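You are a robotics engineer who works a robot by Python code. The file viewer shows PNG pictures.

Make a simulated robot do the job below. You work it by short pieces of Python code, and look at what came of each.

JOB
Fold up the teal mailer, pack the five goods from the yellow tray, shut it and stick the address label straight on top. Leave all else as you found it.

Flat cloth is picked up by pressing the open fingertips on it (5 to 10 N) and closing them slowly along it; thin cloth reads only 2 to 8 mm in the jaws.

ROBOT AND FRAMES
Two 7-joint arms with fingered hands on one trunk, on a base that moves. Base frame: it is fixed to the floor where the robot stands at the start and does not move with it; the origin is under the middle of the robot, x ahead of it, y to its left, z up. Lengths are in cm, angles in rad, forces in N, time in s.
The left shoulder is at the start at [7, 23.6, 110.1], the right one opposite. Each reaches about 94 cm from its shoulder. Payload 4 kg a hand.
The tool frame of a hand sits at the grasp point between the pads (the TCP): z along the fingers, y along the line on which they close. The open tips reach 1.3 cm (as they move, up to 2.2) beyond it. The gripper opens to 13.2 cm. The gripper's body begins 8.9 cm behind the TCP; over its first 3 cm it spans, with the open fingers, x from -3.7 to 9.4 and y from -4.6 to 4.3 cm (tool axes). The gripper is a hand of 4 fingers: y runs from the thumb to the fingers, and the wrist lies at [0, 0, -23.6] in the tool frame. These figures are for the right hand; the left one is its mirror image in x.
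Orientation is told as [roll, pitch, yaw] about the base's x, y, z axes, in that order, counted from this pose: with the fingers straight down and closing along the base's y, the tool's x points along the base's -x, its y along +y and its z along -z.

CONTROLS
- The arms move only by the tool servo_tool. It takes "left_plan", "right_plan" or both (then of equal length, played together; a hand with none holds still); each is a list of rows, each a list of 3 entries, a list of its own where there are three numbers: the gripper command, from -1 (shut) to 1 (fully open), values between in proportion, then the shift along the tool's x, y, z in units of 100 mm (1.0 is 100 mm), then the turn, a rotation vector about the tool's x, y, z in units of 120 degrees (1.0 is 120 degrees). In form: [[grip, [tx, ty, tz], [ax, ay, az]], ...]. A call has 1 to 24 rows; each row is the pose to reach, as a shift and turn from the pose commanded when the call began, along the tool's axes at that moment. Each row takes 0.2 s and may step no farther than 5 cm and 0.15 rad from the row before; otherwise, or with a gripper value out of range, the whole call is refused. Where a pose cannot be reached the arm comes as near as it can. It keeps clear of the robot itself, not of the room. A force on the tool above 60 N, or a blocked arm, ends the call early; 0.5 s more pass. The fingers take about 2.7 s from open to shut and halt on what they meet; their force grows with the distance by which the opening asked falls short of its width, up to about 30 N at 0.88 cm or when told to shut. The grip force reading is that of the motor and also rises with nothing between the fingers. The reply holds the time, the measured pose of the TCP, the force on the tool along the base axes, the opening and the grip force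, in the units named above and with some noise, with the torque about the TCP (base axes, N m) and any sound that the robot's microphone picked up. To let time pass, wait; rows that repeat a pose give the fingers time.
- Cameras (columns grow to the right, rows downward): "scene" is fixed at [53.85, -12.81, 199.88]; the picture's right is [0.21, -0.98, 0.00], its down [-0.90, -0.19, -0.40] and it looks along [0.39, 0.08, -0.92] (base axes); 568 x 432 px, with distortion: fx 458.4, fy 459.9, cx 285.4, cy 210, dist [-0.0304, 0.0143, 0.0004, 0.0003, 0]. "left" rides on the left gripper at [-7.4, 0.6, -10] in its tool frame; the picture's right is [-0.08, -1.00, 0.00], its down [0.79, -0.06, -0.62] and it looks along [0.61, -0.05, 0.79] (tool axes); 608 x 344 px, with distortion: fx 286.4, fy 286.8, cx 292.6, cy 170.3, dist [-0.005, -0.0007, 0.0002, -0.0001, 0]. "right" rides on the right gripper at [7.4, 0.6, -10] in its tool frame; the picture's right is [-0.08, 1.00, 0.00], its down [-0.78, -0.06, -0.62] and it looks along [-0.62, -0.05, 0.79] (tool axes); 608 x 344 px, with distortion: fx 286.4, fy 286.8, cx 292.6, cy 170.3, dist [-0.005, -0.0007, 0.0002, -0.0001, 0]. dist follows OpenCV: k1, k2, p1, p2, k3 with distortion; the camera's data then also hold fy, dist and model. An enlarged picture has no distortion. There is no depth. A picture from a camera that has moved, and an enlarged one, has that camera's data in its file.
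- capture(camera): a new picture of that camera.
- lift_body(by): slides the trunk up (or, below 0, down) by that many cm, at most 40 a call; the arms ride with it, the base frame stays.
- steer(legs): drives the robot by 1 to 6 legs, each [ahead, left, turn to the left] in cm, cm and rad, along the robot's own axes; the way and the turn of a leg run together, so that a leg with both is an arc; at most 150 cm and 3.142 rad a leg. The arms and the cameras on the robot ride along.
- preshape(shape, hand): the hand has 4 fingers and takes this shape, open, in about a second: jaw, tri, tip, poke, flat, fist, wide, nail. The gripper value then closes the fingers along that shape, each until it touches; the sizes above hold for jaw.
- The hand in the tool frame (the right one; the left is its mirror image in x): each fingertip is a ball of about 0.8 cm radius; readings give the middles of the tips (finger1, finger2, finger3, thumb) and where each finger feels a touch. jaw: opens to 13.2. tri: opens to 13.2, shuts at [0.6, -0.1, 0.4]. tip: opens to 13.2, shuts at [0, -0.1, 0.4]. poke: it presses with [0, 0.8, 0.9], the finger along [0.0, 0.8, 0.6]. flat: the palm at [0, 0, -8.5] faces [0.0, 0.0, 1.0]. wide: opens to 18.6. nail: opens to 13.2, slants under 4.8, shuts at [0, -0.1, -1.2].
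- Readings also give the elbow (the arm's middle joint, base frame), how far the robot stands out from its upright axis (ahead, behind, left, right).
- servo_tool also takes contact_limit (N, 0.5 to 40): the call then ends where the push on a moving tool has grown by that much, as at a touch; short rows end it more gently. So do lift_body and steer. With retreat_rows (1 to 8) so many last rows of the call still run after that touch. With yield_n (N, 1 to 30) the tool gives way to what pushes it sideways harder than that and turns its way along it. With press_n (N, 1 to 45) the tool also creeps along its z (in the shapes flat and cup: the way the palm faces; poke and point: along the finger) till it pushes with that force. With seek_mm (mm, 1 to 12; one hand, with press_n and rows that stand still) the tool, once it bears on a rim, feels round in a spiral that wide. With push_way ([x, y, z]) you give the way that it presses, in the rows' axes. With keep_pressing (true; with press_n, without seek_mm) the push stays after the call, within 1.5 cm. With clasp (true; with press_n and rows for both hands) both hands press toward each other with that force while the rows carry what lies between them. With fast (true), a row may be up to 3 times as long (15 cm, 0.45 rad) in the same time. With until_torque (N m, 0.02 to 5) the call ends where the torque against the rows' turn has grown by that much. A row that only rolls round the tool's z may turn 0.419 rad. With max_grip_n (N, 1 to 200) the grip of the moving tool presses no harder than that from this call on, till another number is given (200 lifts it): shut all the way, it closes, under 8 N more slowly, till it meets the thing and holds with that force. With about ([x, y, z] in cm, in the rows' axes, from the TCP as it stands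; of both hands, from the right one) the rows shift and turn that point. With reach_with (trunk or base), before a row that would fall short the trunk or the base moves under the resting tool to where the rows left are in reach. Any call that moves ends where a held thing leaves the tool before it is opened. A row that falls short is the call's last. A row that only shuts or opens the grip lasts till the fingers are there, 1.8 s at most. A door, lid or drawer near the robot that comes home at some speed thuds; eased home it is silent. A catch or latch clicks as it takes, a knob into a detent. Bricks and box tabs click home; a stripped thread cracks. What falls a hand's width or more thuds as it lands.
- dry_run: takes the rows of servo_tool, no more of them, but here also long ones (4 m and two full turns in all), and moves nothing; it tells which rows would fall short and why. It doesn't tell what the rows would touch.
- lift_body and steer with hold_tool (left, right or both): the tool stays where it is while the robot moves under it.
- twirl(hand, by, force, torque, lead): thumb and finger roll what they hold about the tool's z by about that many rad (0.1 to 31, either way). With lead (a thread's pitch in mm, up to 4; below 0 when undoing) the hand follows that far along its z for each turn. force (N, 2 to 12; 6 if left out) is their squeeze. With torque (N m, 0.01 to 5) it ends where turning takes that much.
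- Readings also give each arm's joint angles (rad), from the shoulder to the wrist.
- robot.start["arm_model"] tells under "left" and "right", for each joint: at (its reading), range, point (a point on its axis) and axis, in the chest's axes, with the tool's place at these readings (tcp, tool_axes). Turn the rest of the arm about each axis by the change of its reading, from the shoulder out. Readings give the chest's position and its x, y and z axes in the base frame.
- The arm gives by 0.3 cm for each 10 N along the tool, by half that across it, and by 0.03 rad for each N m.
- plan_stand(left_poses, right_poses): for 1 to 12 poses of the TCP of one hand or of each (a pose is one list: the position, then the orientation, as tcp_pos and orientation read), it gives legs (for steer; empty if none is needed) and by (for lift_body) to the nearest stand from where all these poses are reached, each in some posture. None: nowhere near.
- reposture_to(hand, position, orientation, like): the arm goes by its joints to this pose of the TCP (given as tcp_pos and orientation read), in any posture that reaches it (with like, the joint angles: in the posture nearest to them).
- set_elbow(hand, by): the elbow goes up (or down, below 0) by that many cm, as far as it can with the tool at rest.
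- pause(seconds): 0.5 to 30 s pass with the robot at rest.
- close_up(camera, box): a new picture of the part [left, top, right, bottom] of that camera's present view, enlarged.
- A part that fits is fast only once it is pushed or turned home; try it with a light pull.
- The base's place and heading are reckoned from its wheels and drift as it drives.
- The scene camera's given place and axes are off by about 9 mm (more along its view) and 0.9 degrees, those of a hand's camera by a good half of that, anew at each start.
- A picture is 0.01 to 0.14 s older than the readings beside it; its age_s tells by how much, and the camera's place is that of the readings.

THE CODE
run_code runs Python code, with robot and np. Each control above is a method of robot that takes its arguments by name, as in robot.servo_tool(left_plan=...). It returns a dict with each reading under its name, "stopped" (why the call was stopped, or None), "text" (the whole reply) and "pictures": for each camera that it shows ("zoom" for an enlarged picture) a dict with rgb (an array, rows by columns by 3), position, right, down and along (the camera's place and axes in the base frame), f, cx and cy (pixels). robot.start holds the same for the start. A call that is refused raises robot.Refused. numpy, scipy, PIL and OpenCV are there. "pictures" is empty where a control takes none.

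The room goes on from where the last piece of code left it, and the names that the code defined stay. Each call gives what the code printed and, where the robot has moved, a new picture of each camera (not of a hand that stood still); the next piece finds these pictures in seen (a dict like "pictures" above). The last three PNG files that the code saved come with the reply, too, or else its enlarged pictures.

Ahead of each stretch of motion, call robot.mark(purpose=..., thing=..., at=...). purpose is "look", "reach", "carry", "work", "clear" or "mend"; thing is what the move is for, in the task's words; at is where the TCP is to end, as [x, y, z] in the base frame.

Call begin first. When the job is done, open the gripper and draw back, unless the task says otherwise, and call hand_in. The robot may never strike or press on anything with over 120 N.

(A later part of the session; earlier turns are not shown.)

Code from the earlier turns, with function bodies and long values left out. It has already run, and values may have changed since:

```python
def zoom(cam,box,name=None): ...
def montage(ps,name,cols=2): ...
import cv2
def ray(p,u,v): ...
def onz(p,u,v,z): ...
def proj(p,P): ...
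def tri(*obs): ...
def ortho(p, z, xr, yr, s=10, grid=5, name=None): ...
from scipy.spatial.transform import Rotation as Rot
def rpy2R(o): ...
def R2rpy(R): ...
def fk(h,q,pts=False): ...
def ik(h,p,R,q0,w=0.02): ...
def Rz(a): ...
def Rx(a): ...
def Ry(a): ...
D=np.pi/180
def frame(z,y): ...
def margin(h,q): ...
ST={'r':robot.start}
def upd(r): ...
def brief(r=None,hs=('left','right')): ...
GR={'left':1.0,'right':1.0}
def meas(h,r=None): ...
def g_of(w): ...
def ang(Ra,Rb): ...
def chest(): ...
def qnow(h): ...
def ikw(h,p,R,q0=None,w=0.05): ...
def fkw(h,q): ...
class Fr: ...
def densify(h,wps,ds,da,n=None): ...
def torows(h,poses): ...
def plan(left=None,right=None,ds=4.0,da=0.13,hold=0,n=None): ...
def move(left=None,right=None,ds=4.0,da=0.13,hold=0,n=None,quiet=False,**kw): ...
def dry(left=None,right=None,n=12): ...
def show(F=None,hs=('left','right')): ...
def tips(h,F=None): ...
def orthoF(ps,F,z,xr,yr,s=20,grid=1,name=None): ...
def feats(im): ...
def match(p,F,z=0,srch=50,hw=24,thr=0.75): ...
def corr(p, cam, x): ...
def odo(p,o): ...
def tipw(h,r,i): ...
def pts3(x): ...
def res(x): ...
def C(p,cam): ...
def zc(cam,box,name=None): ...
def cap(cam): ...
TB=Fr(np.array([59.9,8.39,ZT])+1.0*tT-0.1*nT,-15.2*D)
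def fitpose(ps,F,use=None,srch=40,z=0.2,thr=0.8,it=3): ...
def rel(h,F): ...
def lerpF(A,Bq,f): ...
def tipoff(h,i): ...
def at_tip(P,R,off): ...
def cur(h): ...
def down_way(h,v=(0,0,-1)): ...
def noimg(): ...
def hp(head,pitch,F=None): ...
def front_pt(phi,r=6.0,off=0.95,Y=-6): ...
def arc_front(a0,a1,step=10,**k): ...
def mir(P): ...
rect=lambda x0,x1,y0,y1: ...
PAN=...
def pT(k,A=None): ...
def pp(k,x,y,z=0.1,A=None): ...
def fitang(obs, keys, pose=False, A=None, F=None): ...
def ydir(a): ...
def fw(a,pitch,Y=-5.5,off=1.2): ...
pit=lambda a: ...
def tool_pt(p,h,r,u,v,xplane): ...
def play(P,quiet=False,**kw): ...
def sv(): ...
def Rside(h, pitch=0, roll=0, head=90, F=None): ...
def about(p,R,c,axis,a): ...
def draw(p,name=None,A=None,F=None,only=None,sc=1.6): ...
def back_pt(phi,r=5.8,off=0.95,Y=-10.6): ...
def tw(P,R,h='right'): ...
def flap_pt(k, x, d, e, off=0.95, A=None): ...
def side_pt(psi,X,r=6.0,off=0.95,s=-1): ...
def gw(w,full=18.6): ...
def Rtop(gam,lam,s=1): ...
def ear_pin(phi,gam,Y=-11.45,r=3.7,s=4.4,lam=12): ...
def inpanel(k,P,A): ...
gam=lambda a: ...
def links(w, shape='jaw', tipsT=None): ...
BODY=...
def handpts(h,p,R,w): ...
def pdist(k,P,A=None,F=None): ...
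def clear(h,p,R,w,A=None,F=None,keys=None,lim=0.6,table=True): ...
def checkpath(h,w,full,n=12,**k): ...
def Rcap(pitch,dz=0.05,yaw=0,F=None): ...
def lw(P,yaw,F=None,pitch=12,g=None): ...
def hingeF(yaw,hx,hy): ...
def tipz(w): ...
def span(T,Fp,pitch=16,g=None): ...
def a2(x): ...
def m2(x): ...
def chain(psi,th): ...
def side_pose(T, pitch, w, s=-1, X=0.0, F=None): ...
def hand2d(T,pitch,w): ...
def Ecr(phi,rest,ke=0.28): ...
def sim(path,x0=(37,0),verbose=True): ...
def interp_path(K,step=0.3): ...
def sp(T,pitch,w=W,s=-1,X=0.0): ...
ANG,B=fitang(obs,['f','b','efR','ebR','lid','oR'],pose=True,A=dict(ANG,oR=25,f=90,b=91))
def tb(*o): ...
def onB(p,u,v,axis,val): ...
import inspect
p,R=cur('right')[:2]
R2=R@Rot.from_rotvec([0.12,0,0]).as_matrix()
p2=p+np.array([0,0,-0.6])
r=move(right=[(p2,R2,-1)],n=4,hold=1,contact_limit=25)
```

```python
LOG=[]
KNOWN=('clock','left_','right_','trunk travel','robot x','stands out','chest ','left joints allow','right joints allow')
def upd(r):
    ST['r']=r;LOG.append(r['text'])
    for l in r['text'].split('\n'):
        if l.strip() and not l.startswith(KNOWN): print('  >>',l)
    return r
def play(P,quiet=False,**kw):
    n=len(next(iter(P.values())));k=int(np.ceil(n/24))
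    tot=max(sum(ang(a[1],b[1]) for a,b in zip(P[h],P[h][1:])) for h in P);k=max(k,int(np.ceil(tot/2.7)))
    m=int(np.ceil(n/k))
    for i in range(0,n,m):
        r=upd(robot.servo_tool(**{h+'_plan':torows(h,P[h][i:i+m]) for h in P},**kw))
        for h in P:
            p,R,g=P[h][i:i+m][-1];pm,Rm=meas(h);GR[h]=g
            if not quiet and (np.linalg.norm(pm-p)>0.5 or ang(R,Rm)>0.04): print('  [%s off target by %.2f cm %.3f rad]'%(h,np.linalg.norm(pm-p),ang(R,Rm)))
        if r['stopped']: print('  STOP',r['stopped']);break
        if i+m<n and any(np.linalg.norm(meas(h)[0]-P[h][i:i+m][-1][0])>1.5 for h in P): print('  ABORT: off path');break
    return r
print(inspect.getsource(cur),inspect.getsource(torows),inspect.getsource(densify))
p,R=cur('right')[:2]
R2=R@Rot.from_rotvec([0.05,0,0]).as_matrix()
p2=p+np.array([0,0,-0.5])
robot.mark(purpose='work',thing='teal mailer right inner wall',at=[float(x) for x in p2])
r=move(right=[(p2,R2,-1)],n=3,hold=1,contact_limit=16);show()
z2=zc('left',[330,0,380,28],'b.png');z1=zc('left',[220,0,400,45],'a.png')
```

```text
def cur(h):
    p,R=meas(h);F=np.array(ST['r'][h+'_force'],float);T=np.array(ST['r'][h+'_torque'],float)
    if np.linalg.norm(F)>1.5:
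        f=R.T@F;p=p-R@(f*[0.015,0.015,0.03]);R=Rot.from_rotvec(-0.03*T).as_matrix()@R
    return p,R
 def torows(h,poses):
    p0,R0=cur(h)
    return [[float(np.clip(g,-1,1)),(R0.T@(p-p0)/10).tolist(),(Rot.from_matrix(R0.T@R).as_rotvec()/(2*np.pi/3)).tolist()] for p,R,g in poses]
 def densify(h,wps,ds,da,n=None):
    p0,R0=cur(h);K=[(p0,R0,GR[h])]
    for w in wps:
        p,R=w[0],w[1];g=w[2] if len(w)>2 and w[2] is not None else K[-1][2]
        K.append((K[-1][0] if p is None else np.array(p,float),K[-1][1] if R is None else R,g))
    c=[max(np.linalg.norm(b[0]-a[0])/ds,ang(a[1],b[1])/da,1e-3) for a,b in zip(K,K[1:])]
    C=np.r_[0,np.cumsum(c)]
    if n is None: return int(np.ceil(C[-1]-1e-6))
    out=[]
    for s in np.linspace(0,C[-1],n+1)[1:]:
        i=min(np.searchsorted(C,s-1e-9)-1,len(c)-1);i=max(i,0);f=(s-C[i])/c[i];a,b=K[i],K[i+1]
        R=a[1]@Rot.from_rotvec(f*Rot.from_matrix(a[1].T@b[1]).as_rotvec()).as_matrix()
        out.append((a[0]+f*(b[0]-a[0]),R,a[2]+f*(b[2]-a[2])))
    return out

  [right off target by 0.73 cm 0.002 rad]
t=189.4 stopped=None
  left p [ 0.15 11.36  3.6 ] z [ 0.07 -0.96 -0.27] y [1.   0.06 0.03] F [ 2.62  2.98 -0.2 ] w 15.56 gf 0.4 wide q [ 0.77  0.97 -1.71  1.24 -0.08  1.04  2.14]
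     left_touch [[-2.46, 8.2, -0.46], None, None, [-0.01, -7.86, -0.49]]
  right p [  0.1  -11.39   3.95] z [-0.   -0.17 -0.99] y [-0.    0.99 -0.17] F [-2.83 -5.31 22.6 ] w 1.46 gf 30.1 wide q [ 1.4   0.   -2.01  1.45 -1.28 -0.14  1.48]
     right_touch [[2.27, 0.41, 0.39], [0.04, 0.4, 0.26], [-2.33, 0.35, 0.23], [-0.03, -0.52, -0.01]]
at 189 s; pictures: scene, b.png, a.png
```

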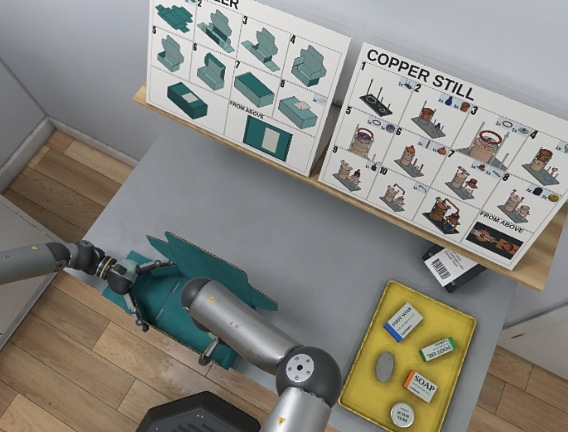

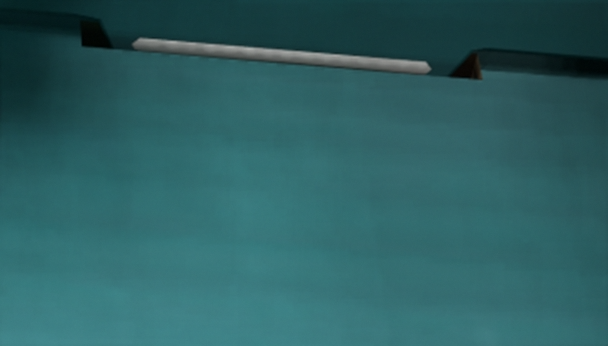

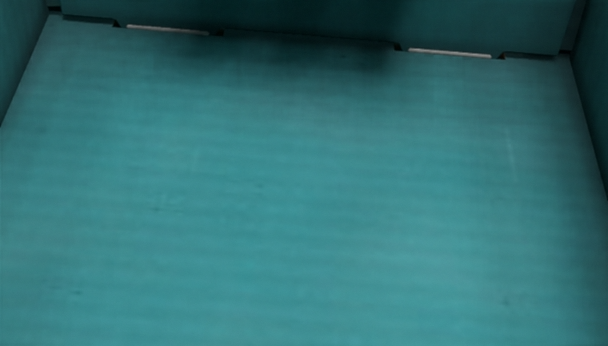

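```python
ANG.update(efR=90,ebR=90,oR=90,sR=70,iR=110)
pl=cap('left');ps=cap('scene');pr=cap('right')
draw(pl,'a.png',sc=2);draw(ps,'b.png',sc=2)
print(BODY)
print('cabinet floor corner',[TB.inv(onz(ps,u,v,0)).round(1) for u,v in [(55,272),(2,348),(30,310)]])
print('cabinet top?',[(z,TB.inv(onz(ps,2,197,z)).round(1),TB.inv(onz(ps,40,250,z)).round(1)) for z in (40,60,80)])
```

```text
[((0, 0, -11.5), 3.8), ((0, 0, -14), 3.8), ((0, 0, -18), 3.5), ((0, 0, -23.6), 4.8), ((7.9, 0.6, -10.4), 1.7), ((5.5, 0.3, -14), 1.0), ((-4.4, 0, -12.5), 1.7)]
cabinet floor corner [array([ -2.3,  99.2, -80. ]), array([-39.7,  98. , -80. ]), array([-21.2,  98. , -80. ])]
cabinet top? [(40, array([ 11.9, 113.4, -40. ]), array([  2. ,  85.3, -40. ])), (60, array([ 10.4,  96.4, -20. ]), array([  1.7,  71.8, -20. ])), (80, array([ 8.8, 79.3,  0. ]), array([ 1.4, 58.3,  0. ]))]
at 189 s; pictures: a.png, b.png
```

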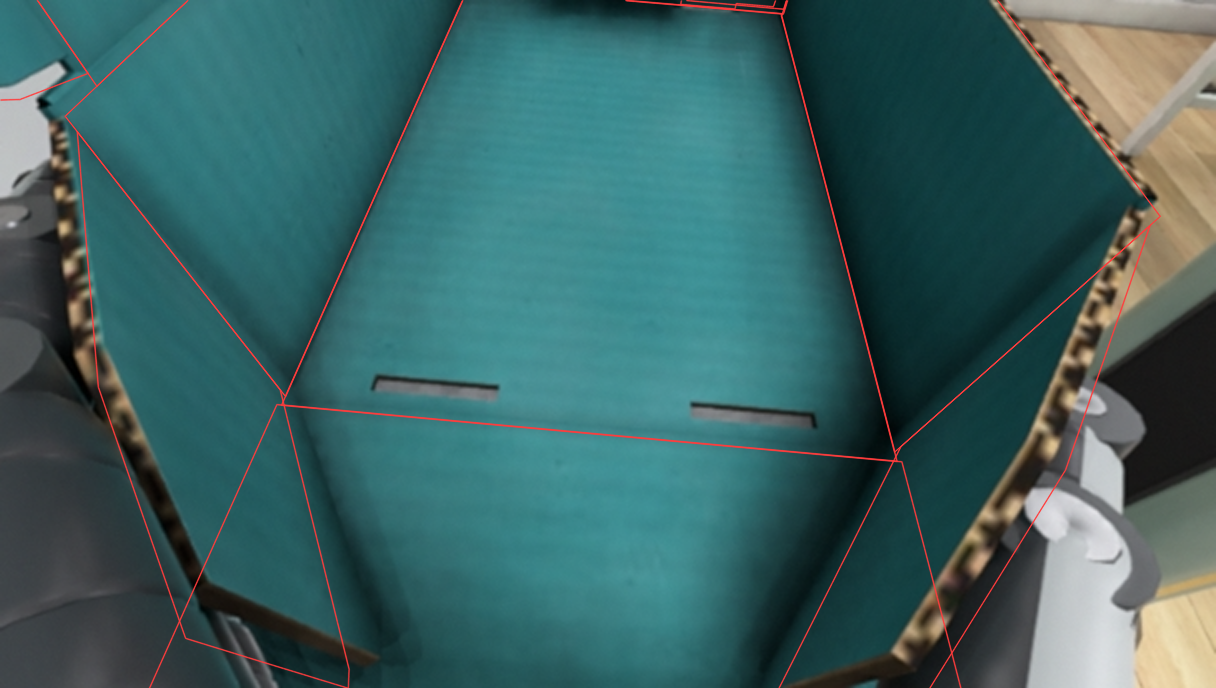

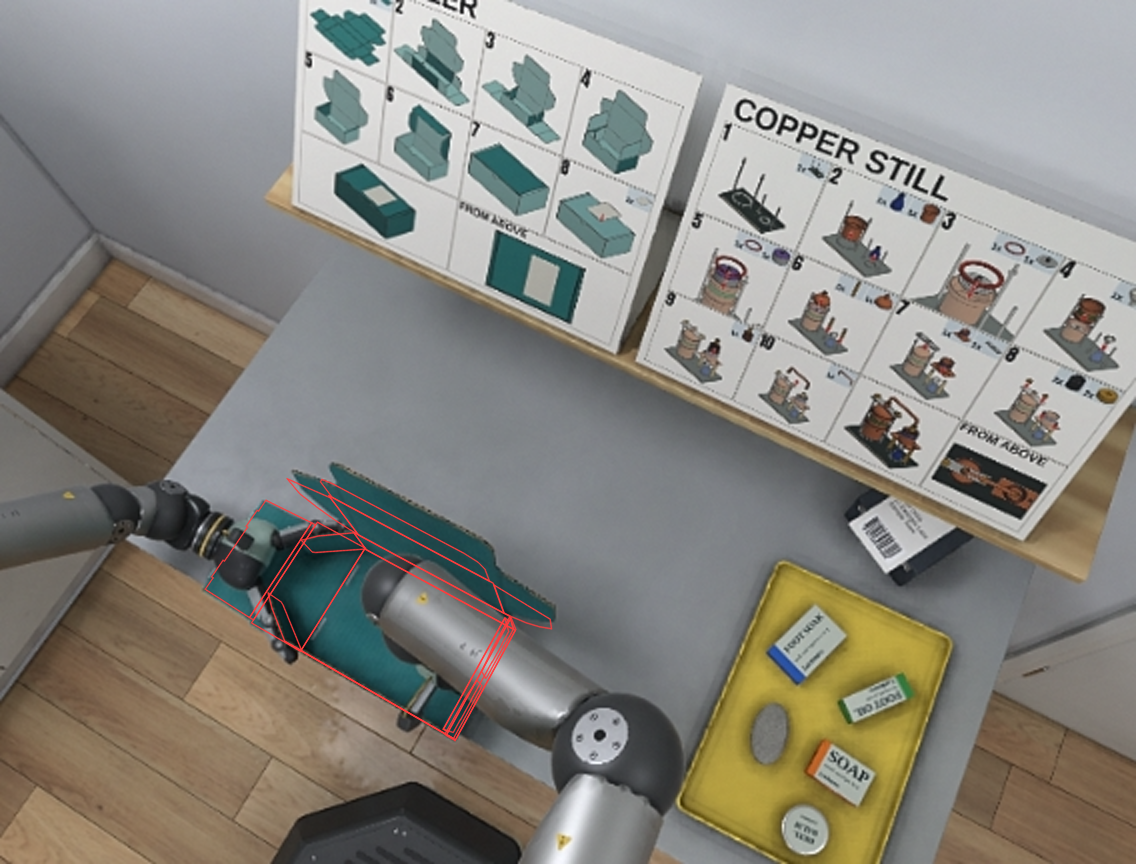

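```python
obs=[(pl,'base',7.6,11.5,146,194),(pl,'base',-7.6,11.5,442,219),(pl,'b',15.5,11.5,25,51),(pl,'f',-15.42,11.5,574,101),
(pl,'ebL',13.7,18.68,100,293),(pl,'ebL',14.95,16.15,41,175),(pl,'efL',-13.7,18.68,452,330),(pl,'efL',-14.95,16.15,521,222),(pl,'base',-7.6,-11.0,391,5),(pl,'base',7.6,-11.0,233,-3)]
A2,B2=fitang(obs,['f','b','ebL','efL'],pose=True)
print(B.inv(B2.o))
def push_ang(k,Pts,A,e0,step=1.0,emax=179,F=None):
    # smallest angle >= e0 at which flap k is free of the points (they must lie on its outer side)
    F=F or B;P=F.inv(Pts[0]);rr=Pts[1];poly=np.array(PAN[k][3],np.float32);A=dict(A);last=None
    for e in np.arange(e0,emax,step):
        A[k]=e;R,t=pT(k,A);Q=(P-t)@R
        near=np.where(np.abs(Q[:,2]-0.1)<rr+0.1)[0];hit=None
        for i in near:
            d2=max(0,-cv2.pointPolygonTest(poly,(float(Q[i,0]),float(Q[i,1])),True))
            if np.hypot(d2,Q[i,2]-0.1)-0.1<rr[i]: hit=(i,Q[i].round(1),round(d2,1));break
        if hit is None: return e,last
        last=hit
    return emax,last
def allpts(h,p,R,w):
    H=handpts(h,p,R,w);return np.vstack([v[0] for v in H.values()]),np.concatenate([v[1] for v in H.values()])
Rl=B2.R@frame(hp(-90,16),(1,0,0))
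def earsim(K,A,step=0.3,pr=3):
    A=dict(A);mx={'efL':75,'ebL':75};j=0
    for a,b in zip(K,K[1:]):
        n=int(max(abs(b[0]-a[0]),abs(b[2]-a[2])/2,abs(b[1]-a[1]))/step)+1
        for f in np.linspace(0,1,n+1)[1:]:
            Y,Z,w=np.add(a,f*np.subtract(b,a));P=allpts('left',B2.p(0,Y,Z),Rl,w);o=[]
            for k in mx:
                e,c=push_ang(k,P,A,max(0.68*(mx[k]-32),A[k]-6),F=B2);A[k]=e;mx[k]=max(mx[k],e);o.append((round(e),c and (c[0]//15,c[0]%15,c[1][:2],c[2])))
            j+=1
            if j%pr==0 or f==1: print(round(Y,1),round(Z,1),round(w,1),o,clear('left',B2.p(0,Y,Z),Rl,w,A,B2,['f','b','base','oL','iL','dL'],0.3))
A3=dict(A2);A3.update(f=86,b=86)
earsim([(11.5,3.6,15.6),(16.6,3.9,12.5),(16.6,3.9,8.5),(15.6,3.9,4.5),(12.5,3.9,2.2),(9.5,3.9,2.2),(6.8,3.9,5),(5.6,3.9,8.6)],A3)
```

```text
{'f': np.float64(90.2), 'b': np.float64(85.5), 'ebL': np.float64(35.1), 'efL': np.float64(34.9)} res cm [-0.03 -0.01  0.16  0.13 -0.17  0.11 -0.08  0.03 -0.27 -0.02  0.38 -0.05  0.01 -0.05  0.04 -0.01 -0.12  0.29  0.01 -0.11] (array([6.86, 6.88, 0.  ]), np.float64(0.3747786163003034))
[ 0.02 -0.25  0.  ]
12.4 3.6 15.1 [(32, (np.int64(0), np.int64(10), array([-12.8,  18.8]), 0.1)), (179, (np.int64(1), np.int64(0), array([13.5, 11.2]), 0.3))] ['thumb[0]-f 0.3', 'f1[0]-b -0.5', 'f2[0]-b 0.1']
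13.2 3.7 14.6 [(29, None), (173, None)] ['f1[0]-b 0.1']
14.0 3.8 14.0 [(29, None), (155, None)] []
14.9 3.8 13.5 [(29, None), (137, None)] []
15.8 3.8 13.0 [(29, None), (119, None)] []
16.6 3.9 12.5 [(29, None), (101, None)] []
16.6 3.9 10.8 [(30, (np.int64(0), np.int64(0), array([-11.2,  16.3]), 0)), (100, None)] []
16.6 3.9 9.1 [(38, (np.int64(0), np.int64(0), array([-11.2,  16.6]), 0)), (100, None)] []
16.6 3.9 8.5 [(41, (np.int64(0), np.int64(0), array([-11.1,  16.8]), 0)), (100, None)] []
16.3 3.9 7.4 [(48, (np.int64(0), np.int64(0), array([-11.1,  16.8]), 0)), (100, None)] []
15.9 3.9 5.6 [(57, (np.int64(0), np.int64(0), array([-11. ,  17.1]), 0)), (100, None)] []
15.6 3.9 4.5 [(62, (np.int64(0), np.int64(0), array([-11. ,  17.4]), 0)), (100, None)] []
15.3 3.9 4.3 [(65, (np.int64(0), np.int64(0), array([-11. ,  17.3]), 0)), (100, None)] []
14.5 3.9 3.7 [(74, (np.int64(0), np.int64(0), array([-11. ,  17.2]), 0)), (100, None)] []
13.6 3.9 3.0 [(83, (np.int64(0), np.int64(0), array([-11. ,  17.2]), 0)), (100, None)] []
12.8 3.9 2.4 [(91, (np.int64(0), np.int64(0), array([-11. ,  17.3]), 0)), (100, None)] []
12.5 3.9 2.2 [(94, (np.int64(0), np.int64(0), array([-10.9,  17.4]), 0)), (100, None)] []
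12.0 3.9 2.2 [(99, (np.int64(0), np.int64(0), array([-10.9,  17.4]), 0)), (105, (np.int64(1), np.int64(0), array([13.1, 17.7]), 0))] []
11.1 3.9 2.2 [(107, (np.int64(0), np.int64(0), array([-10.9,  17.4]), 0)), (112, (np.int64(1), np.int64(0), array([13.1, 17.9]), 0))] []
10.3 3.9 2.2 [(114, (np.int64(0), np.int64(0), array([-10.9,  17.6]), 0)), (119, (np.int64(1), np.int64(0), array([13.1, 18.1]), 0))] []
9.5 3.9 2.2 [(121, (np.int64(0), np.int64(0), array([-10.9,  17.9]), 0)), (125, (np.int64(1), np.int64(0), array([13.1, 18.4]), 0))] []
8.7 3.9 3.0 [(129, (np.int64(0), np.int64(0), array([-11. ,  17.9]), 0)), (132, (np.int64(1), np.int64(0), array([13.1, 18.5]), 0))] []
7.9 3.9 3.9 [(138, (np.int64(0), np.int64(2), array([-11.2,  17.1]), 0)), (141, (np.int64(1), np.int64(4), array([13.7, 16.8]), 0))] []
7.1 3.9 4.7 [(147, (np.int64(0), np.int64(4), array([-11.5,  16.5]), 0)), (148, (np.int64(1), np.int64(3), array([13.6, 17.5]), 0))] []
6.8 3.9 5.0 [(150, (np.int64(0), np.int64(4), array([-11.5,  16.6]), 0)), (151, (np.int64(1), np.int64(4), array([13.7, 17.2]), 0))] []
6.5 3.9 6.0 [(156, (np.int64(0), np.int64(4), array([-11.5,  16.5]), 0)), (156, (np.int64(1), np.int64(4), array([13.8, 17.1]), 0))] []
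5.9 3.9 7.6 [(163, (np.int64(0), np.int64(4), array([-11.6,  16.6]), 0)), (162, (np.int64(1), np.int64(4), array([13.8, 17.2]), 0))] []
5.6 3.9 8.6 [(168, (np.int64(0), np.int64(4), array([-11.6,  16.7]), 0)), (166, (np.int64(1), np.int64(3), array([13.7, 17.8]), 0))] []
at 189 s; pictures: none, as the robot has not moved
```

```python
B=B2;ANG.update(A2)
def lp(Y,Z,w,X=0.1): return (B.p(X,Y,Z),Rl,gw(w))
K=[lp(13.2,3.75,15.8),lp(16.6,3.9,12.8)]
robot.mark(purpose='reach',thing='teal mailer left ears',at=[float(x) for x in K[-1][0]])
r=move(left=K,n=6);show()
pl=cap('left');draw(pl,'a.png',sc=2)
z1=zc('left',[220,0,400,60],'b.png')
```

```text
t=191.1 stopped=None
  left p [ 0.07 16.61  3.9 ] z [-0.01 -0.96 -0.28] y [ 1.   -0.01  0.  ] F [-0.56  0.16  0.3 ] w 13.16 gf 3.7 wide q [ 0.84  0.96 -1.78  1.1  -0.16  1.22  2.09]
  right p [  0.06 -11.14   3.96] z [ 0.   -0.17 -0.99] y [-0.    0.99 -0.17] F [-1.67 -3.86 20.6 ] w 1.45 gf 30.1 wide q [ 1.4   0.01 -2.01  1.45 -1.28 -0.14  1.48]
     right_touch [[2.38, 0.36, 0.46], [-0.03, 0.37, 0.29], [-2.3, 0.44, 0.37], [-0.06, -0.62, -0.02]]
at 191 s; pictures: scene, left, a.png, b.png
```

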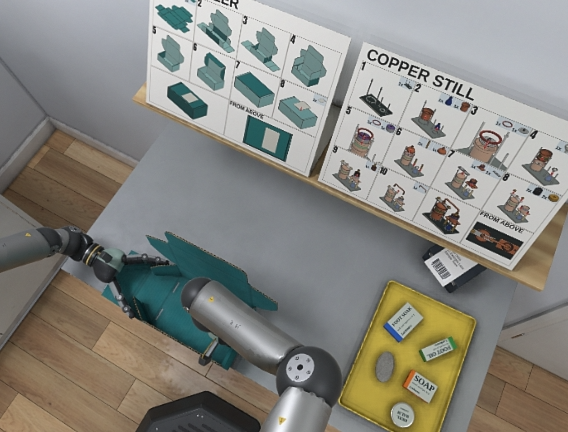

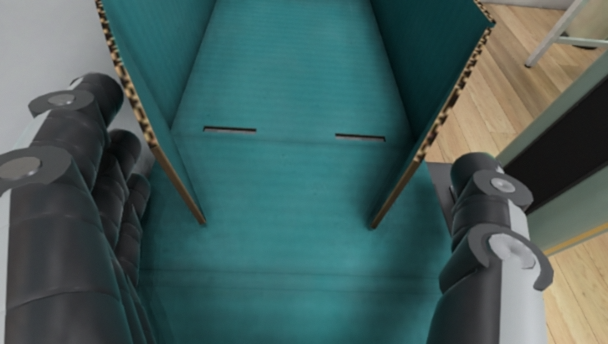

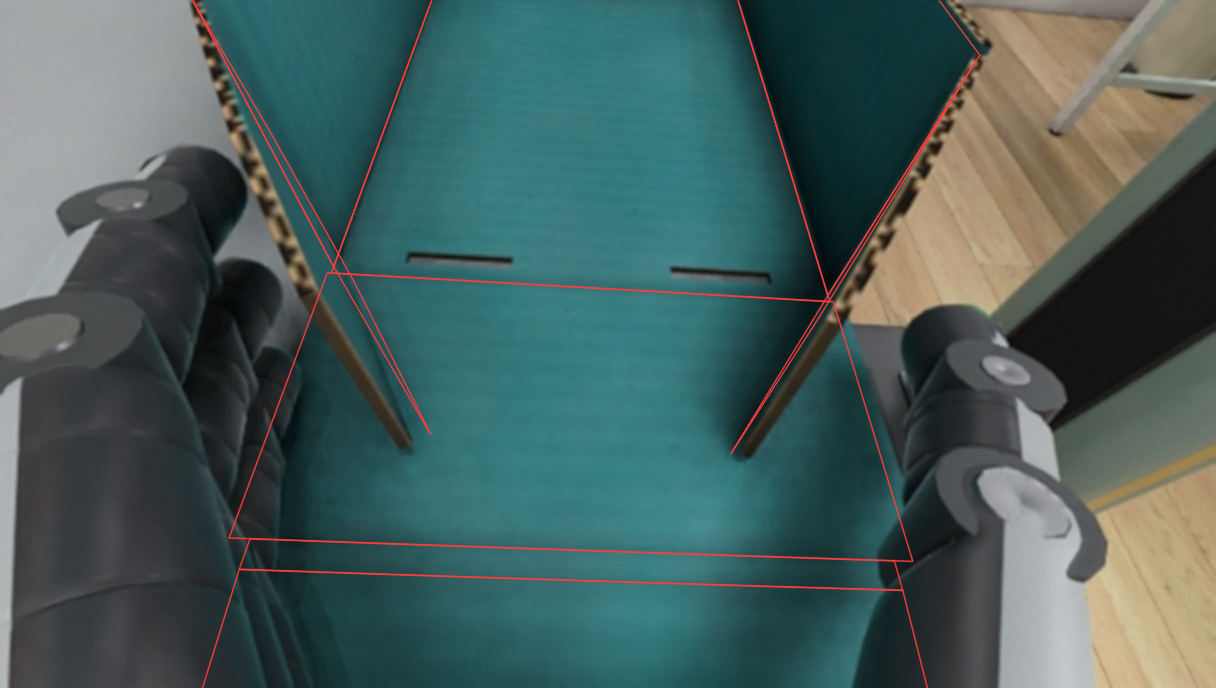

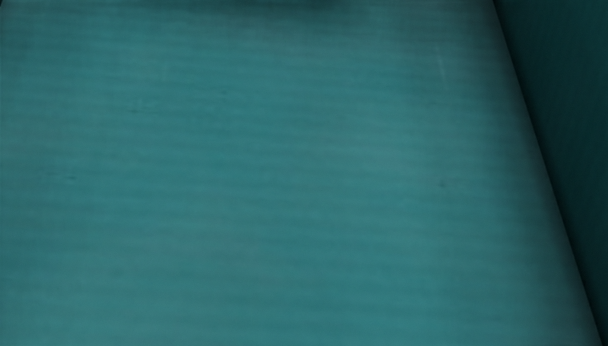

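```python
def rowsK(K,f):
    out=[]
    for (a,_),(b,n) in zip(K,K[1:]):
        for s in np.linspace(0,1,n+1)[1:]: out.append(f(*np.add(a,s*np.subtract(b,a))))
    return out
P=rowsK([((16.6,3.9,12.8),0),((16.7,3.9,8.5),4),((15.6,3.9,4.8),4),((14.0,3.9,3.2),3),((12.0,3.9,2.7),3)],lp)
robot.mark(purpose='work',thing='teal mailer left ears',at=[float(x) for x in P[-1][0]])
r=play({'left':P});show()
pl=cap('left');draw(pl,'a.png',A=dict(ANG,efL=98,ebL=102,f=88),sc=2)
```

```text
t=195.2 stopped=None
  left p [ 0.05 12.08  3.87] z [ 0.   -0.96 -0.27] y [ 1.  0. -0.] F [ 0.01  1.14 -0.2 ] w 5.09 gf 9.2 wide q [ 0.82  0.95 -1.73  1.19 -0.17  1.11  2.11]
     left_touch [[-2.85, 3.51, 1.38], None, None, [-0.61, -3.52, 1.2]]
  right p [  0.06 -11.14   3.96] z [ 0.   -0.17 -0.99] y [-0.    0.99 -0.17] F [-1.67 -3.86 20.9 ] w 1.45 gf 29.9 wide q [ 1.4   0.01 -2.01  1.45 -1.28 -0.14  1.48]
     right_touch [[2.33, 0.42, 0.31], [-0.05, 0.47, 0.3], [-2.34, 0.35, 0.29], [-0.04, -0.56, -0.02]]
at 196 s; pictures: scene, left, a.png
```

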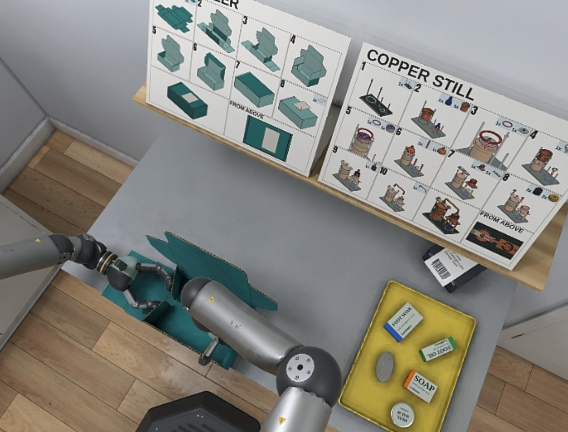

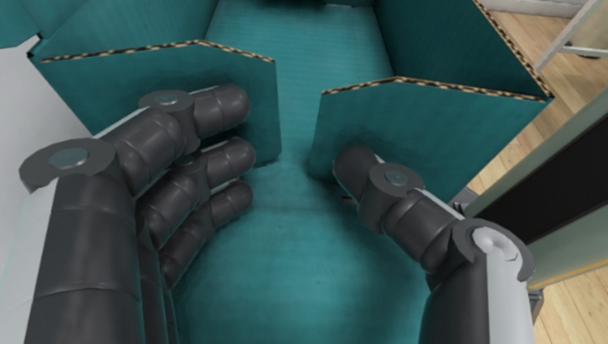

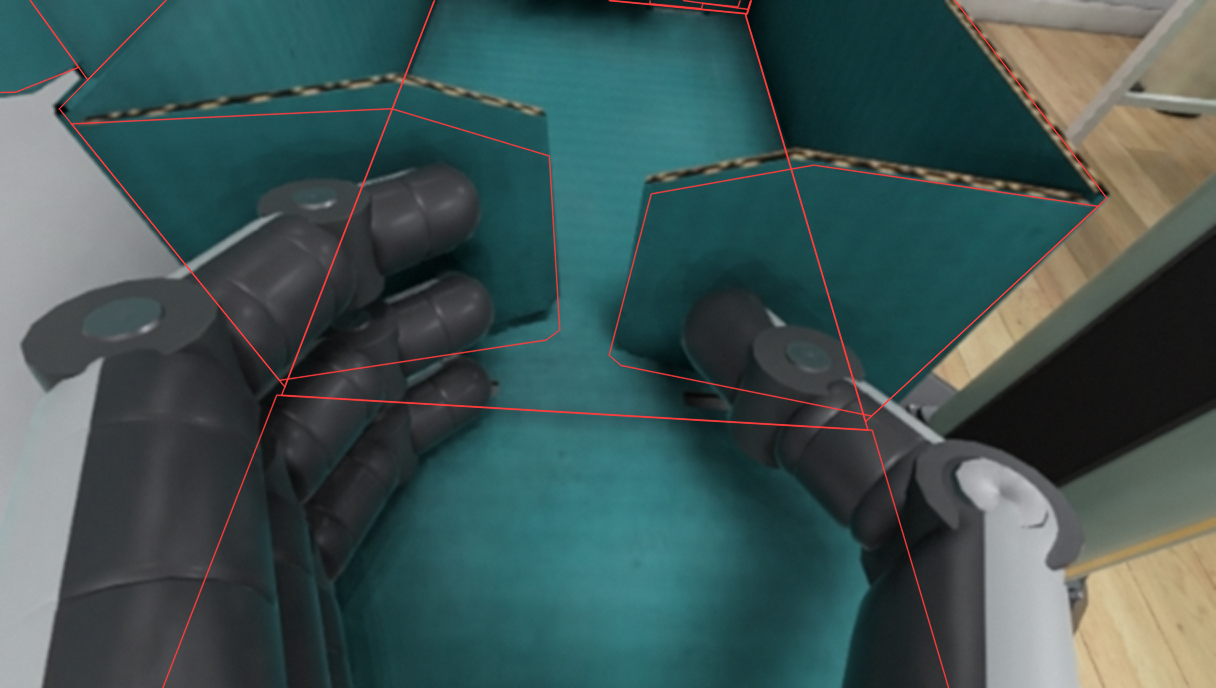

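```python
obs=[(pl,'b',15.5,11.5,29,54),(pl,'f',-15.42,11.5,553,97),(pl,'ebL',13.7,18.68,272,57),(pl,'ebL',14.95,16.15,199,38),(pl,'efL',-13.7,18.68,323,90),(pl,'efL',-14.95,16.15,398,76)]
A2,_=fitang(obs,['f','b','ebL','efL'],A=dict(ANG,efL=100,ebL=105));ANG.update(A2)
Pq=allpts('left',*meas('left'),5.09);print([push_ang(k,Pq,ANG,90)[0] for k in ('efL','ebL')])
P=rowsK([((12.0,3.9,5.1),0),((7.4,3.9,5.2),4),((6.4,3.9,6.4),3),((5.8,3.9,7.7),3)],lp)
robot.mark(purpose='work',thing='teal mailer left ears',at=[float(x) for x in P[-1][0]])
r=play({'left':P});show()
pl=cap('left');draw(pl,'a.png',A=dict(ANG,efL=163,ebL=163),sc=2)
```

```text
{'f': np.float64(89.1), 'b': np.float64(86.2), 'ebL': np.float64(113.2), 'efL': np.float64(102.6)} res cm [ 0.27 -0.   -0.34  0.1  -0.36  0.11 -0.24  0.23  0.05 -0.05  0.26  0.1 ] 
[np.float64(102.0), np.float64(109.0)]
t=198.3 stopped=None
  left p [0.26 5.74 3.79] z [-0.   -0.96 -0.28] y [ 1. -0.  0.] F [-0.46  0.19  0.  ] w 7.96 gf 8.5 wide q [ 0.8   0.9  -1.69  1.29 -0.19  0.96  2.11]
     left_touch [[-2.25, 6.78, -1.22], None, None, [-0.29, -5.74, 0.51]]
  right p [  0.05 -11.13   3.95] z [ 0.   -0.17 -0.99] y [-0.    0.99 -0.17] F [-2.54 -2.53 20.2 ] w 1.45 gf 30.1 wide q [ 1.4   0.   -2.01  1.45 -1.28 -0.14  1.48]
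     right_touch [[2.3, 0.42, 0.36], [0.04, 0.36, 0.24], [-2.33, 0.4, 0.33], [0.01, -0.59, -0.02]]
at 199 s; pictures: scene, left, a.png
```

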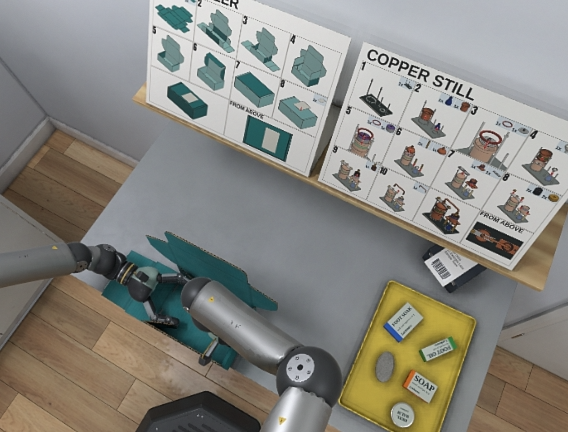

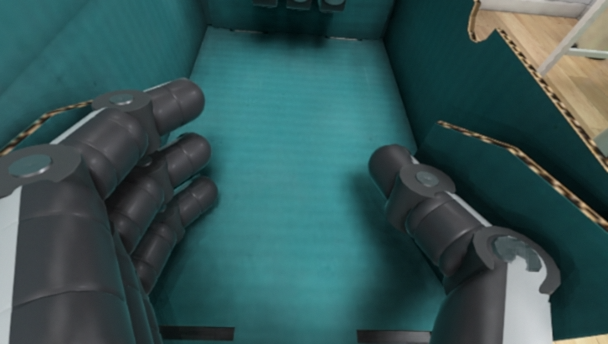

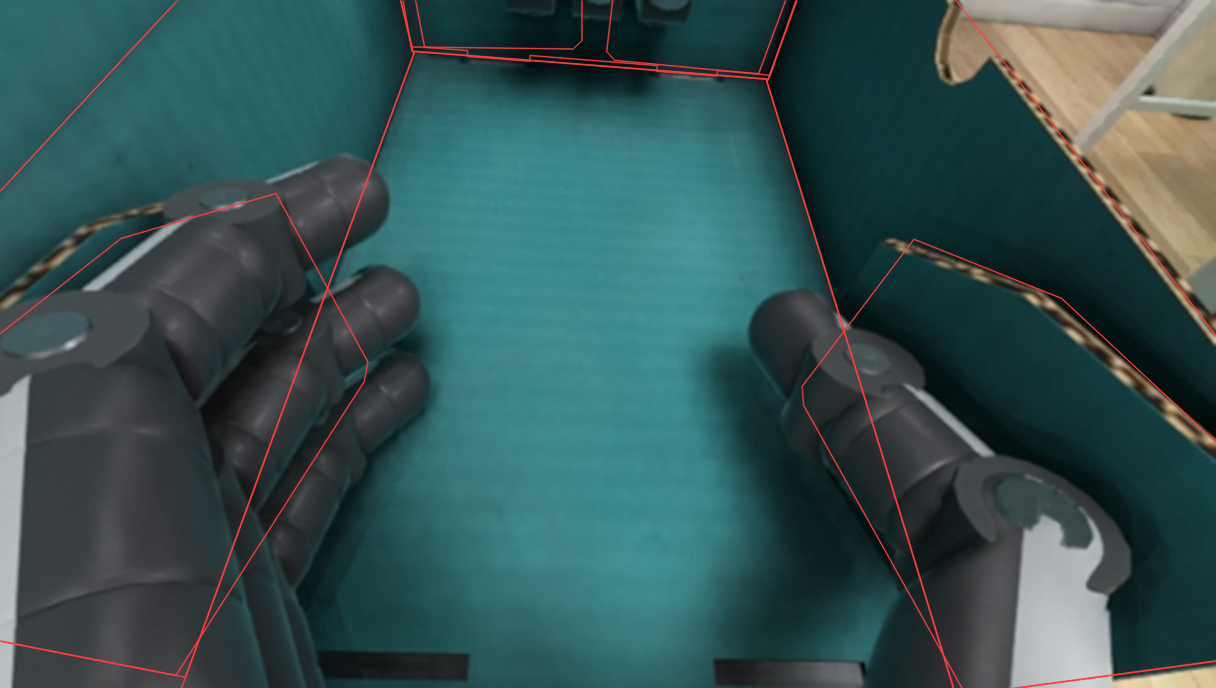

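```python
P=[lp(5.75,3.9,7.9,-0.3),lp(5.75,3.9,7.9,-0.35)]+rowsK([((5.8,3.9,7.9),0),((9,4.0,6.3),2),((15.5,4.4,3.4),3)],lp)
robot.mark(purpose='clear',thing='teal mailer left ears',at=[float(x) for x in P[-1][0]])
r=play({'left':P},max_grip_n=20);show()
pl=cap('left');draw(pl,'a.png',A=dict(ANG,efL=90,ebL=90),sc=2)
```

```text
>> stopped in row 7 (left hand): the held thing left the tool; the commanded pose is now the measured one
  [left off target by 2.09 cm 0.009 rad]
  STOP stopped in row 7 (left hand): the held thing left the tool; the commanded pose is now the measured one
t=201.5 stopped=stopped in row 7 (left hand): the held thing left the tool; the commanded pose is now the measured one
  left p [ 0.06 13.42  4.37] z [-0.01 -0.96 -0.28] y [ 1.   -0.01 -0.  ] F [ 0.55  0.25 -0.2 ] w 3.38 gf 0.2 wide q [ 0.82  0.97 -1.71  1.2  -0.25  1.12  2.05]
  right p [  0.03 -11.1    4.07] z [ 0.   -0.17 -0.99] y [ 0.    0.99 -0.17] F [-0.84 -0.33  4.8 ] w 1.41 gf 29.6 wide q [ 1.4   0.01 -2.01  1.46 -1.28 -0.14  1.48]
     right_touch [[2.3, 0.33, 0.42], [0.01, 0.35, 0.35], [-2.3, 0.52, 0.42], [0.02, -0.6, 0.02]]
at 201 s; pictures: scene, left, a.png
```

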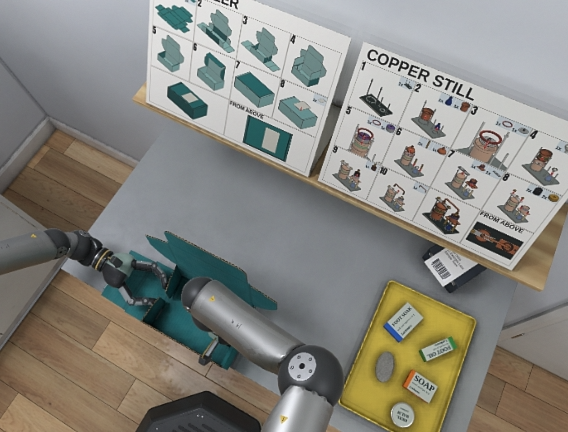

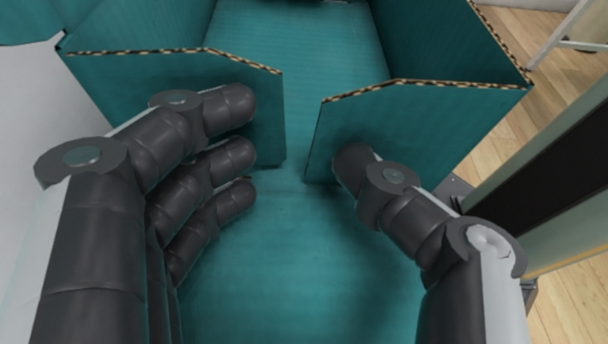

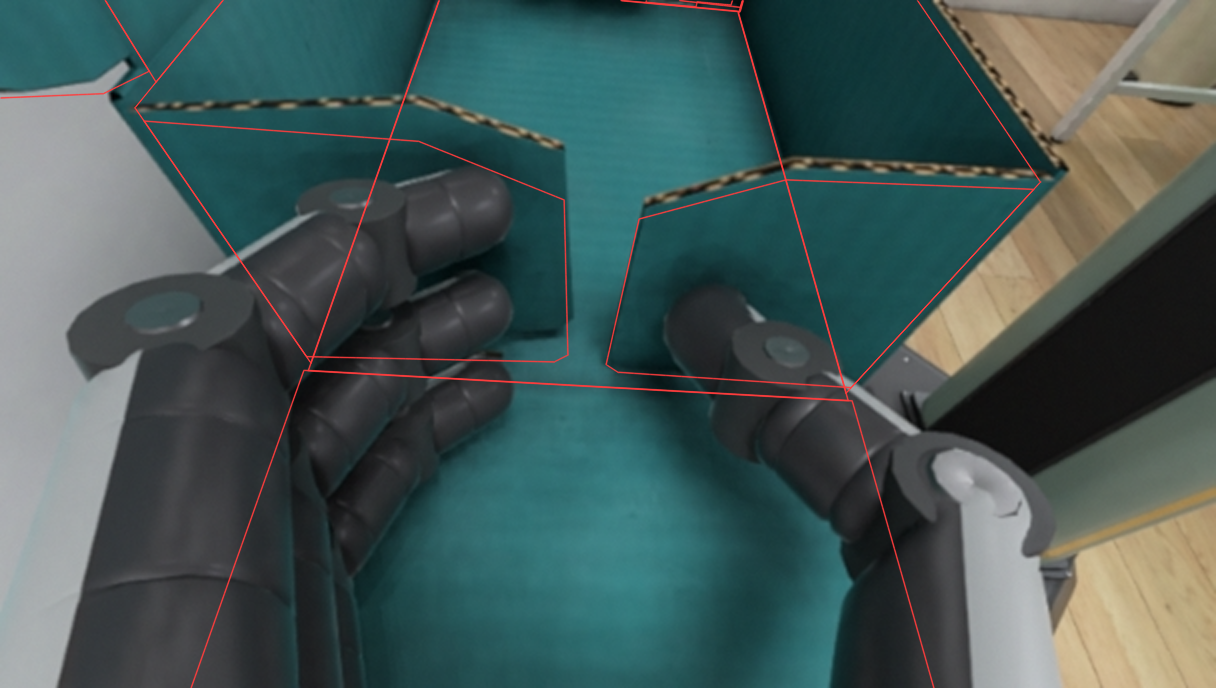

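```python
obs=[(pl,'b',15.5,11.5,57,47),(pl,'f',-15.42,11.5,532,85),(pl,'ebL',13.7,18.68,282,73),(pl,'ebL',14.95,16.15,205,48),(pl,'efL',-13.7,18.68,322,101),(pl,'efL',-14.95,16.15,397,80)]
A2,_=fitang(obs,['f','b','ebL','efL'],A=dict(ANG,efL=90,ebL=95));ANG.update(A2)
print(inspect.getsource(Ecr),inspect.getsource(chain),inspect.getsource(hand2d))
KS=[((9.5,-10),15,3.4),((9.3,-3),15,3.4),((8.5,2.5),15,3.4),((7.5,5.8),15,3.4),((4,6),12,3.4),((1.25,6),14,3.4),((1.1,5.8),30,3.4),((1.1,5.6),43,3.4),((0.9,5.3),55,3.4),((0.85,5),66,3.4),((0.85,4.4),80,3.4),((0.85,4.1),90,3.4)]
for l in sim(interp_path(KS),x0=(0,0))[::5]: print(l)
```

```text
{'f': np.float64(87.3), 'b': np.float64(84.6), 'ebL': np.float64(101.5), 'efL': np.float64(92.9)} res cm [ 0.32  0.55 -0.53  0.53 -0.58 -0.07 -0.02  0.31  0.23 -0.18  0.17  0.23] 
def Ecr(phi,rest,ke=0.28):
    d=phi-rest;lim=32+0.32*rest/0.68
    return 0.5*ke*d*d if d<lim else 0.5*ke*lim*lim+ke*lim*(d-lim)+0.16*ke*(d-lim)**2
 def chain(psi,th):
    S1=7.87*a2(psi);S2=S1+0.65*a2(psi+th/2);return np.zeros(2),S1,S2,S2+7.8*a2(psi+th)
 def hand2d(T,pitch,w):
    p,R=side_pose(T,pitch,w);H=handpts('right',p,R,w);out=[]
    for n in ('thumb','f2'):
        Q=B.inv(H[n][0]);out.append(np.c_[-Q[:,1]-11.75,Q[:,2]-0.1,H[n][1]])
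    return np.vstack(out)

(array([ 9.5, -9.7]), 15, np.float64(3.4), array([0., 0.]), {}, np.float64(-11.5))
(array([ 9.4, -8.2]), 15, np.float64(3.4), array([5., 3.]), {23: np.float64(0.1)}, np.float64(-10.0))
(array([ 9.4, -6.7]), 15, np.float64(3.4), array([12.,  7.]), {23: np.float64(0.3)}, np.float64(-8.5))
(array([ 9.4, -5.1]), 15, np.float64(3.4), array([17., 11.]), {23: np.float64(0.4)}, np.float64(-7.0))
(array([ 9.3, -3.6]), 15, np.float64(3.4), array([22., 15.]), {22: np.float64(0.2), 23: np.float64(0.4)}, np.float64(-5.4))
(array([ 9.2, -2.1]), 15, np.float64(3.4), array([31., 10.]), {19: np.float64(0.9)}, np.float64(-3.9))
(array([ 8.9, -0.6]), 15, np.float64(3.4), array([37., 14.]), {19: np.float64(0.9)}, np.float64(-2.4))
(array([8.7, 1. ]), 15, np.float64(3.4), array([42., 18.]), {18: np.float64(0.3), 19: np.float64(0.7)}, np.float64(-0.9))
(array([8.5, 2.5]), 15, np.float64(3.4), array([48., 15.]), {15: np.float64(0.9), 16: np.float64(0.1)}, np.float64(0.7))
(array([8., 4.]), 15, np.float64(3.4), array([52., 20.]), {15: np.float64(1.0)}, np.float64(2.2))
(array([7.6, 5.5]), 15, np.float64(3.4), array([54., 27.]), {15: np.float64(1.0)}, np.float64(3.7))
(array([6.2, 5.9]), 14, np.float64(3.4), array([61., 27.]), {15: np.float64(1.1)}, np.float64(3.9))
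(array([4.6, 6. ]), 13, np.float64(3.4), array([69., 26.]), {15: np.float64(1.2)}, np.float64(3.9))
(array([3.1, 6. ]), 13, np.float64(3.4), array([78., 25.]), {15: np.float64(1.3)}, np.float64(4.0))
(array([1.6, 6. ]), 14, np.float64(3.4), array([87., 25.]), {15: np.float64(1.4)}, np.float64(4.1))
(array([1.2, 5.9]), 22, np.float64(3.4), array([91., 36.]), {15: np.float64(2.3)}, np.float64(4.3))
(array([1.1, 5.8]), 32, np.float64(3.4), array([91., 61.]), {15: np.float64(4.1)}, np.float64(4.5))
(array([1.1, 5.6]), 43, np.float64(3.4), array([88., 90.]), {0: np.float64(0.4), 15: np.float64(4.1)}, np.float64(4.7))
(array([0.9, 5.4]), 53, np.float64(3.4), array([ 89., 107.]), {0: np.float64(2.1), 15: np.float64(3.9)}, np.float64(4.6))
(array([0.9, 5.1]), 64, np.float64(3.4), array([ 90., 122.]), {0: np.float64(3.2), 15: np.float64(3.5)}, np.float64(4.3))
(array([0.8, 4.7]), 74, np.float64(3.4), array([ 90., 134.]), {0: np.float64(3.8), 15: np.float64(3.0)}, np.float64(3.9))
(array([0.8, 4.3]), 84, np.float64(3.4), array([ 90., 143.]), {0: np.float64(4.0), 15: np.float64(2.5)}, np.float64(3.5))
at 201 s; pictures: none, as the robot has not moved
```

```python
def yawF(F,piv,deg,shift=(0,0,0)):
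    c=F.p(*piv);Rz=Rot.from_rotvec([0,0,deg*D]).as_matrix()
    return Fr(c+Rz@(F.o-c)+F.R@np.array(shift,float),F.a+deg*D)
def carry(F0,F1,p,R): return F1.p(F0.inv(p)),F1.R@F0.R.T@R
def spL(T,pitch,X,F,w=3.4): return side_pose(T,pitch,w,+1,X,F)+(gw(w),)
B3=yawF(B,(0,-11.15,0),14)
print(TB.inv(B3.o))
low=spL((9.5,-10),15,-4.4,B3);print('low',TB.inv(low[0]),B.inv(low[0]))
R0=meas('left')[1];g=gw(3.4)
def slerp(Ra,Rb,f): return Ra@Rot.from_rotvec(f*Rot.from_matrix(Ra.T@Rb).as_rotvec()).as_matrix()
print(ang(R0,low[1]))
lo=B.inv(low[0])
WL=[(B.p(-1.0,16.5,6.0),slerp(R0,low[1],0.22),g),(B.p(-6,18.5,6.8),slerp(R0,low[1],0.55),g),(B.p(-11.5,19,5.5),slerp(R0,low[1],0.8),g),(B.p(lo[0]-0.8,lo[1],1.0),slerp(R0,low[1],0.97),g),(B.p(lo[0]-0.5,lo[1],-3.5),low[1],g),low]
checkpath('left',WL,18.6,n=18,lim=0.9)
dry(left=WL,n=18)
q=qnow('left')
for nm,(p,R,_) in [('low',low)]+[(str(k),spL(k[0],k[1],0,B3)) for k in KS[3:]]:
    o=ikw('left',p,R,q);q=o[0] if isinstance(o,tuple) else o;print(nm,np.round(q,2),o[1:] if isinstance(o,tuple) else '',round(margin('left',q),2))
pR,RR=cur('right');dry(right=[carry(B,B3,pR,RR)+(-1,)],n=4)
```

```text
[4.17 6.53 0.  ]
low [-5.33 25.85 -7.26] [-12.06  19.05  -7.26]
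1.521008989652028
[-0.24 14.31  4.84] []
[-0.55 15.2   5.31] []
[-0.86 16.1   5.79] []
[-1.53 16.71  6.08] []
[-2.5  17.1   6.24] []
[-3.46 17.48  6.39] []
[-4.43 17.87  6.55] []
[-5.39 18.26  6.7 ] []
[-6.52 18.55  6.68] []
[-7.92 18.67  6.35] []
[-9.33 18.8   6.01] []
[-10.73  18.93   5.68] []
[-11.73  19.01   4.74] []
[-12.24  19.03   3.05] []
[-12.75  19.04   1.37] []
[-12.71  19.05  -1.33] []
[-12.46  19.05  -4.3 ] []
[-12.06  19.05  -7.26] []
every row is in reach
left fingertips at the last pose, as now bent (base frame): [[59.3, 34.5, 74.9], [61.6, 34.5, 74.9], [63.9, 34.5, 74.8], [61.7, 36.0, 70.1]]
low [ 0.3   0.87 -1.66  0.87  0.63  1.18  0.9 ] (np.float64(0.00010962558734525557), np.float64(1.1285118459853093e-05)) 0.83
((7.5, 5.8), 15, 3.4) [ 0.64  1.31 -1.73  1.58  0.21  0.94  0.72] (np.float64(0.00014368607518100318), np.float64(1.4126274438864588e-05)) 0.83
((4, 6), 12, 3.4) [ 0.62  1.26 -1.71  1.59  0.26  0.92  0.75] (np.float64(4.859718742207696e-06), np.float64(8.881331018393901e-07)) 0.86
((1.25, 6), 14, 3.4) [ 0.66  1.24 -1.72  1.66  0.19  0.81  0.72] (np.float64(1.5444339681353015e-05), np.float64(1.859884605343789e-06)) 0.84
((1.1, 5.8), 30, 3.4) [ 0.81  1.32 -1.72  1.86 -0.13  0.47  0.65] (np.float64(4.602668868603002e-05), np.float64(5.984168408176746e-06)) 0.65
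((1.1, 5.6), 43, 3.4) [ 0.91  1.32 -1.7   1.98 -0.35  0.19  0.7 ] (np.float64(3.189136217487079e-05), np.float64(4.23081217164422e-06)) 0.53
((0.9, 5.3), 55, 3.4) [ 1.    1.25 -1.69  2.05 -0.56 -0.05  0.82] (np.float64(3.093505304545031e-05), np.float64(4.155471648048062e-06)) 0.46
((0.85, 5), 66, 3.4) [ 1.08  1.13 -1.69  2.08 -0.77 -0.23  0.98] (np.float64(3.317448844169034e-05), np.float64(4.392480784211003e-06)) 0.44
((0.85, 4.4), 80, 3.4) [ 1.17  0.92 -1.73  2.04 -1.06 -0.38  1.24] (np.float64(4.824788950731347e-05), np.float64(6.2517418956148145e-06)) 0.41
((0.85, 4.1), 90, 3.4) [ 1.21  0.75 -1.77  1.97 -1.26 -0.41  1.43] (np.float64(3.293723202645045e-05), np.float64(4.266388055127316e-06)) 0.21
every row is in reach
right fingertips at the last pose, as now bent (base frame): [[63.5, 4.3, 83.5], [65.8, 4.3, 83.5], [68.1, 4.3, 83.5], [65.7, 2.2, 84.1]]
at 201 s; pictures: scene
```

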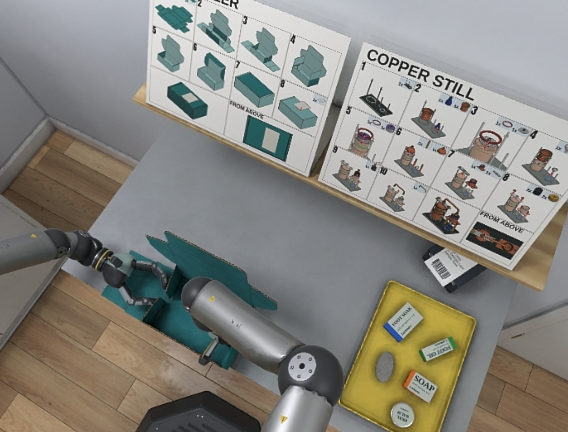

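```python
PL=plan(left=WL,n=16)['left']
pR,RR=cur('right')
PR=[(pR,RR,-1)]*15+[carry(B,yawF(B,(0,-11.15,0),a),pR,RR)+(-1,) for a in (1.5,5,9,12.5,14)]
PL=PL+[PL[-1]]*4
robot.mark(purpose='reach',thing='teal mailer left side panel',at=[float(x) for x in low[0]])
r=play({'left':PL,'right':PR},max_grip_n=40)
Bold=B;B=B3;show()
pl=cap('left');ps=cap('scene');pr=cap('right');draw(ps,'a.png',sc=2);draw(pr,'b.png',sc=2)
```

```text
t=206.0 stopped=None
  left p [-4.47 21.03 -7.42] z [-0.   -0.97 -0.26] y [-0.   -0.26  0.97] F [-0.39 -0.41 -1.  ] w 3.44 gf 0.0 wide q [ 0.3   0.88 -1.66  0.89  0.61  1.17  0.88]
  right p [  0.26 -11.09   4.24] z [-0.   -0.17 -0.99] y [ 0.    0.99 -0.17] F [ 0.4  -0.29  5.9 ] w 1.41 gf 30.5 wide q [ 1.42  0.01 -2.05  1.5  -1.25 -0.17  1.28]
     right_touch [[2.33, 0.59, 0.41], [0.08, 0.36, 0.45], [-2.3, 0.31, 0.45], [0.0, -0.57, 0.01]]
at 206 s; pictures: scene, right, left, a.png, b.png
```

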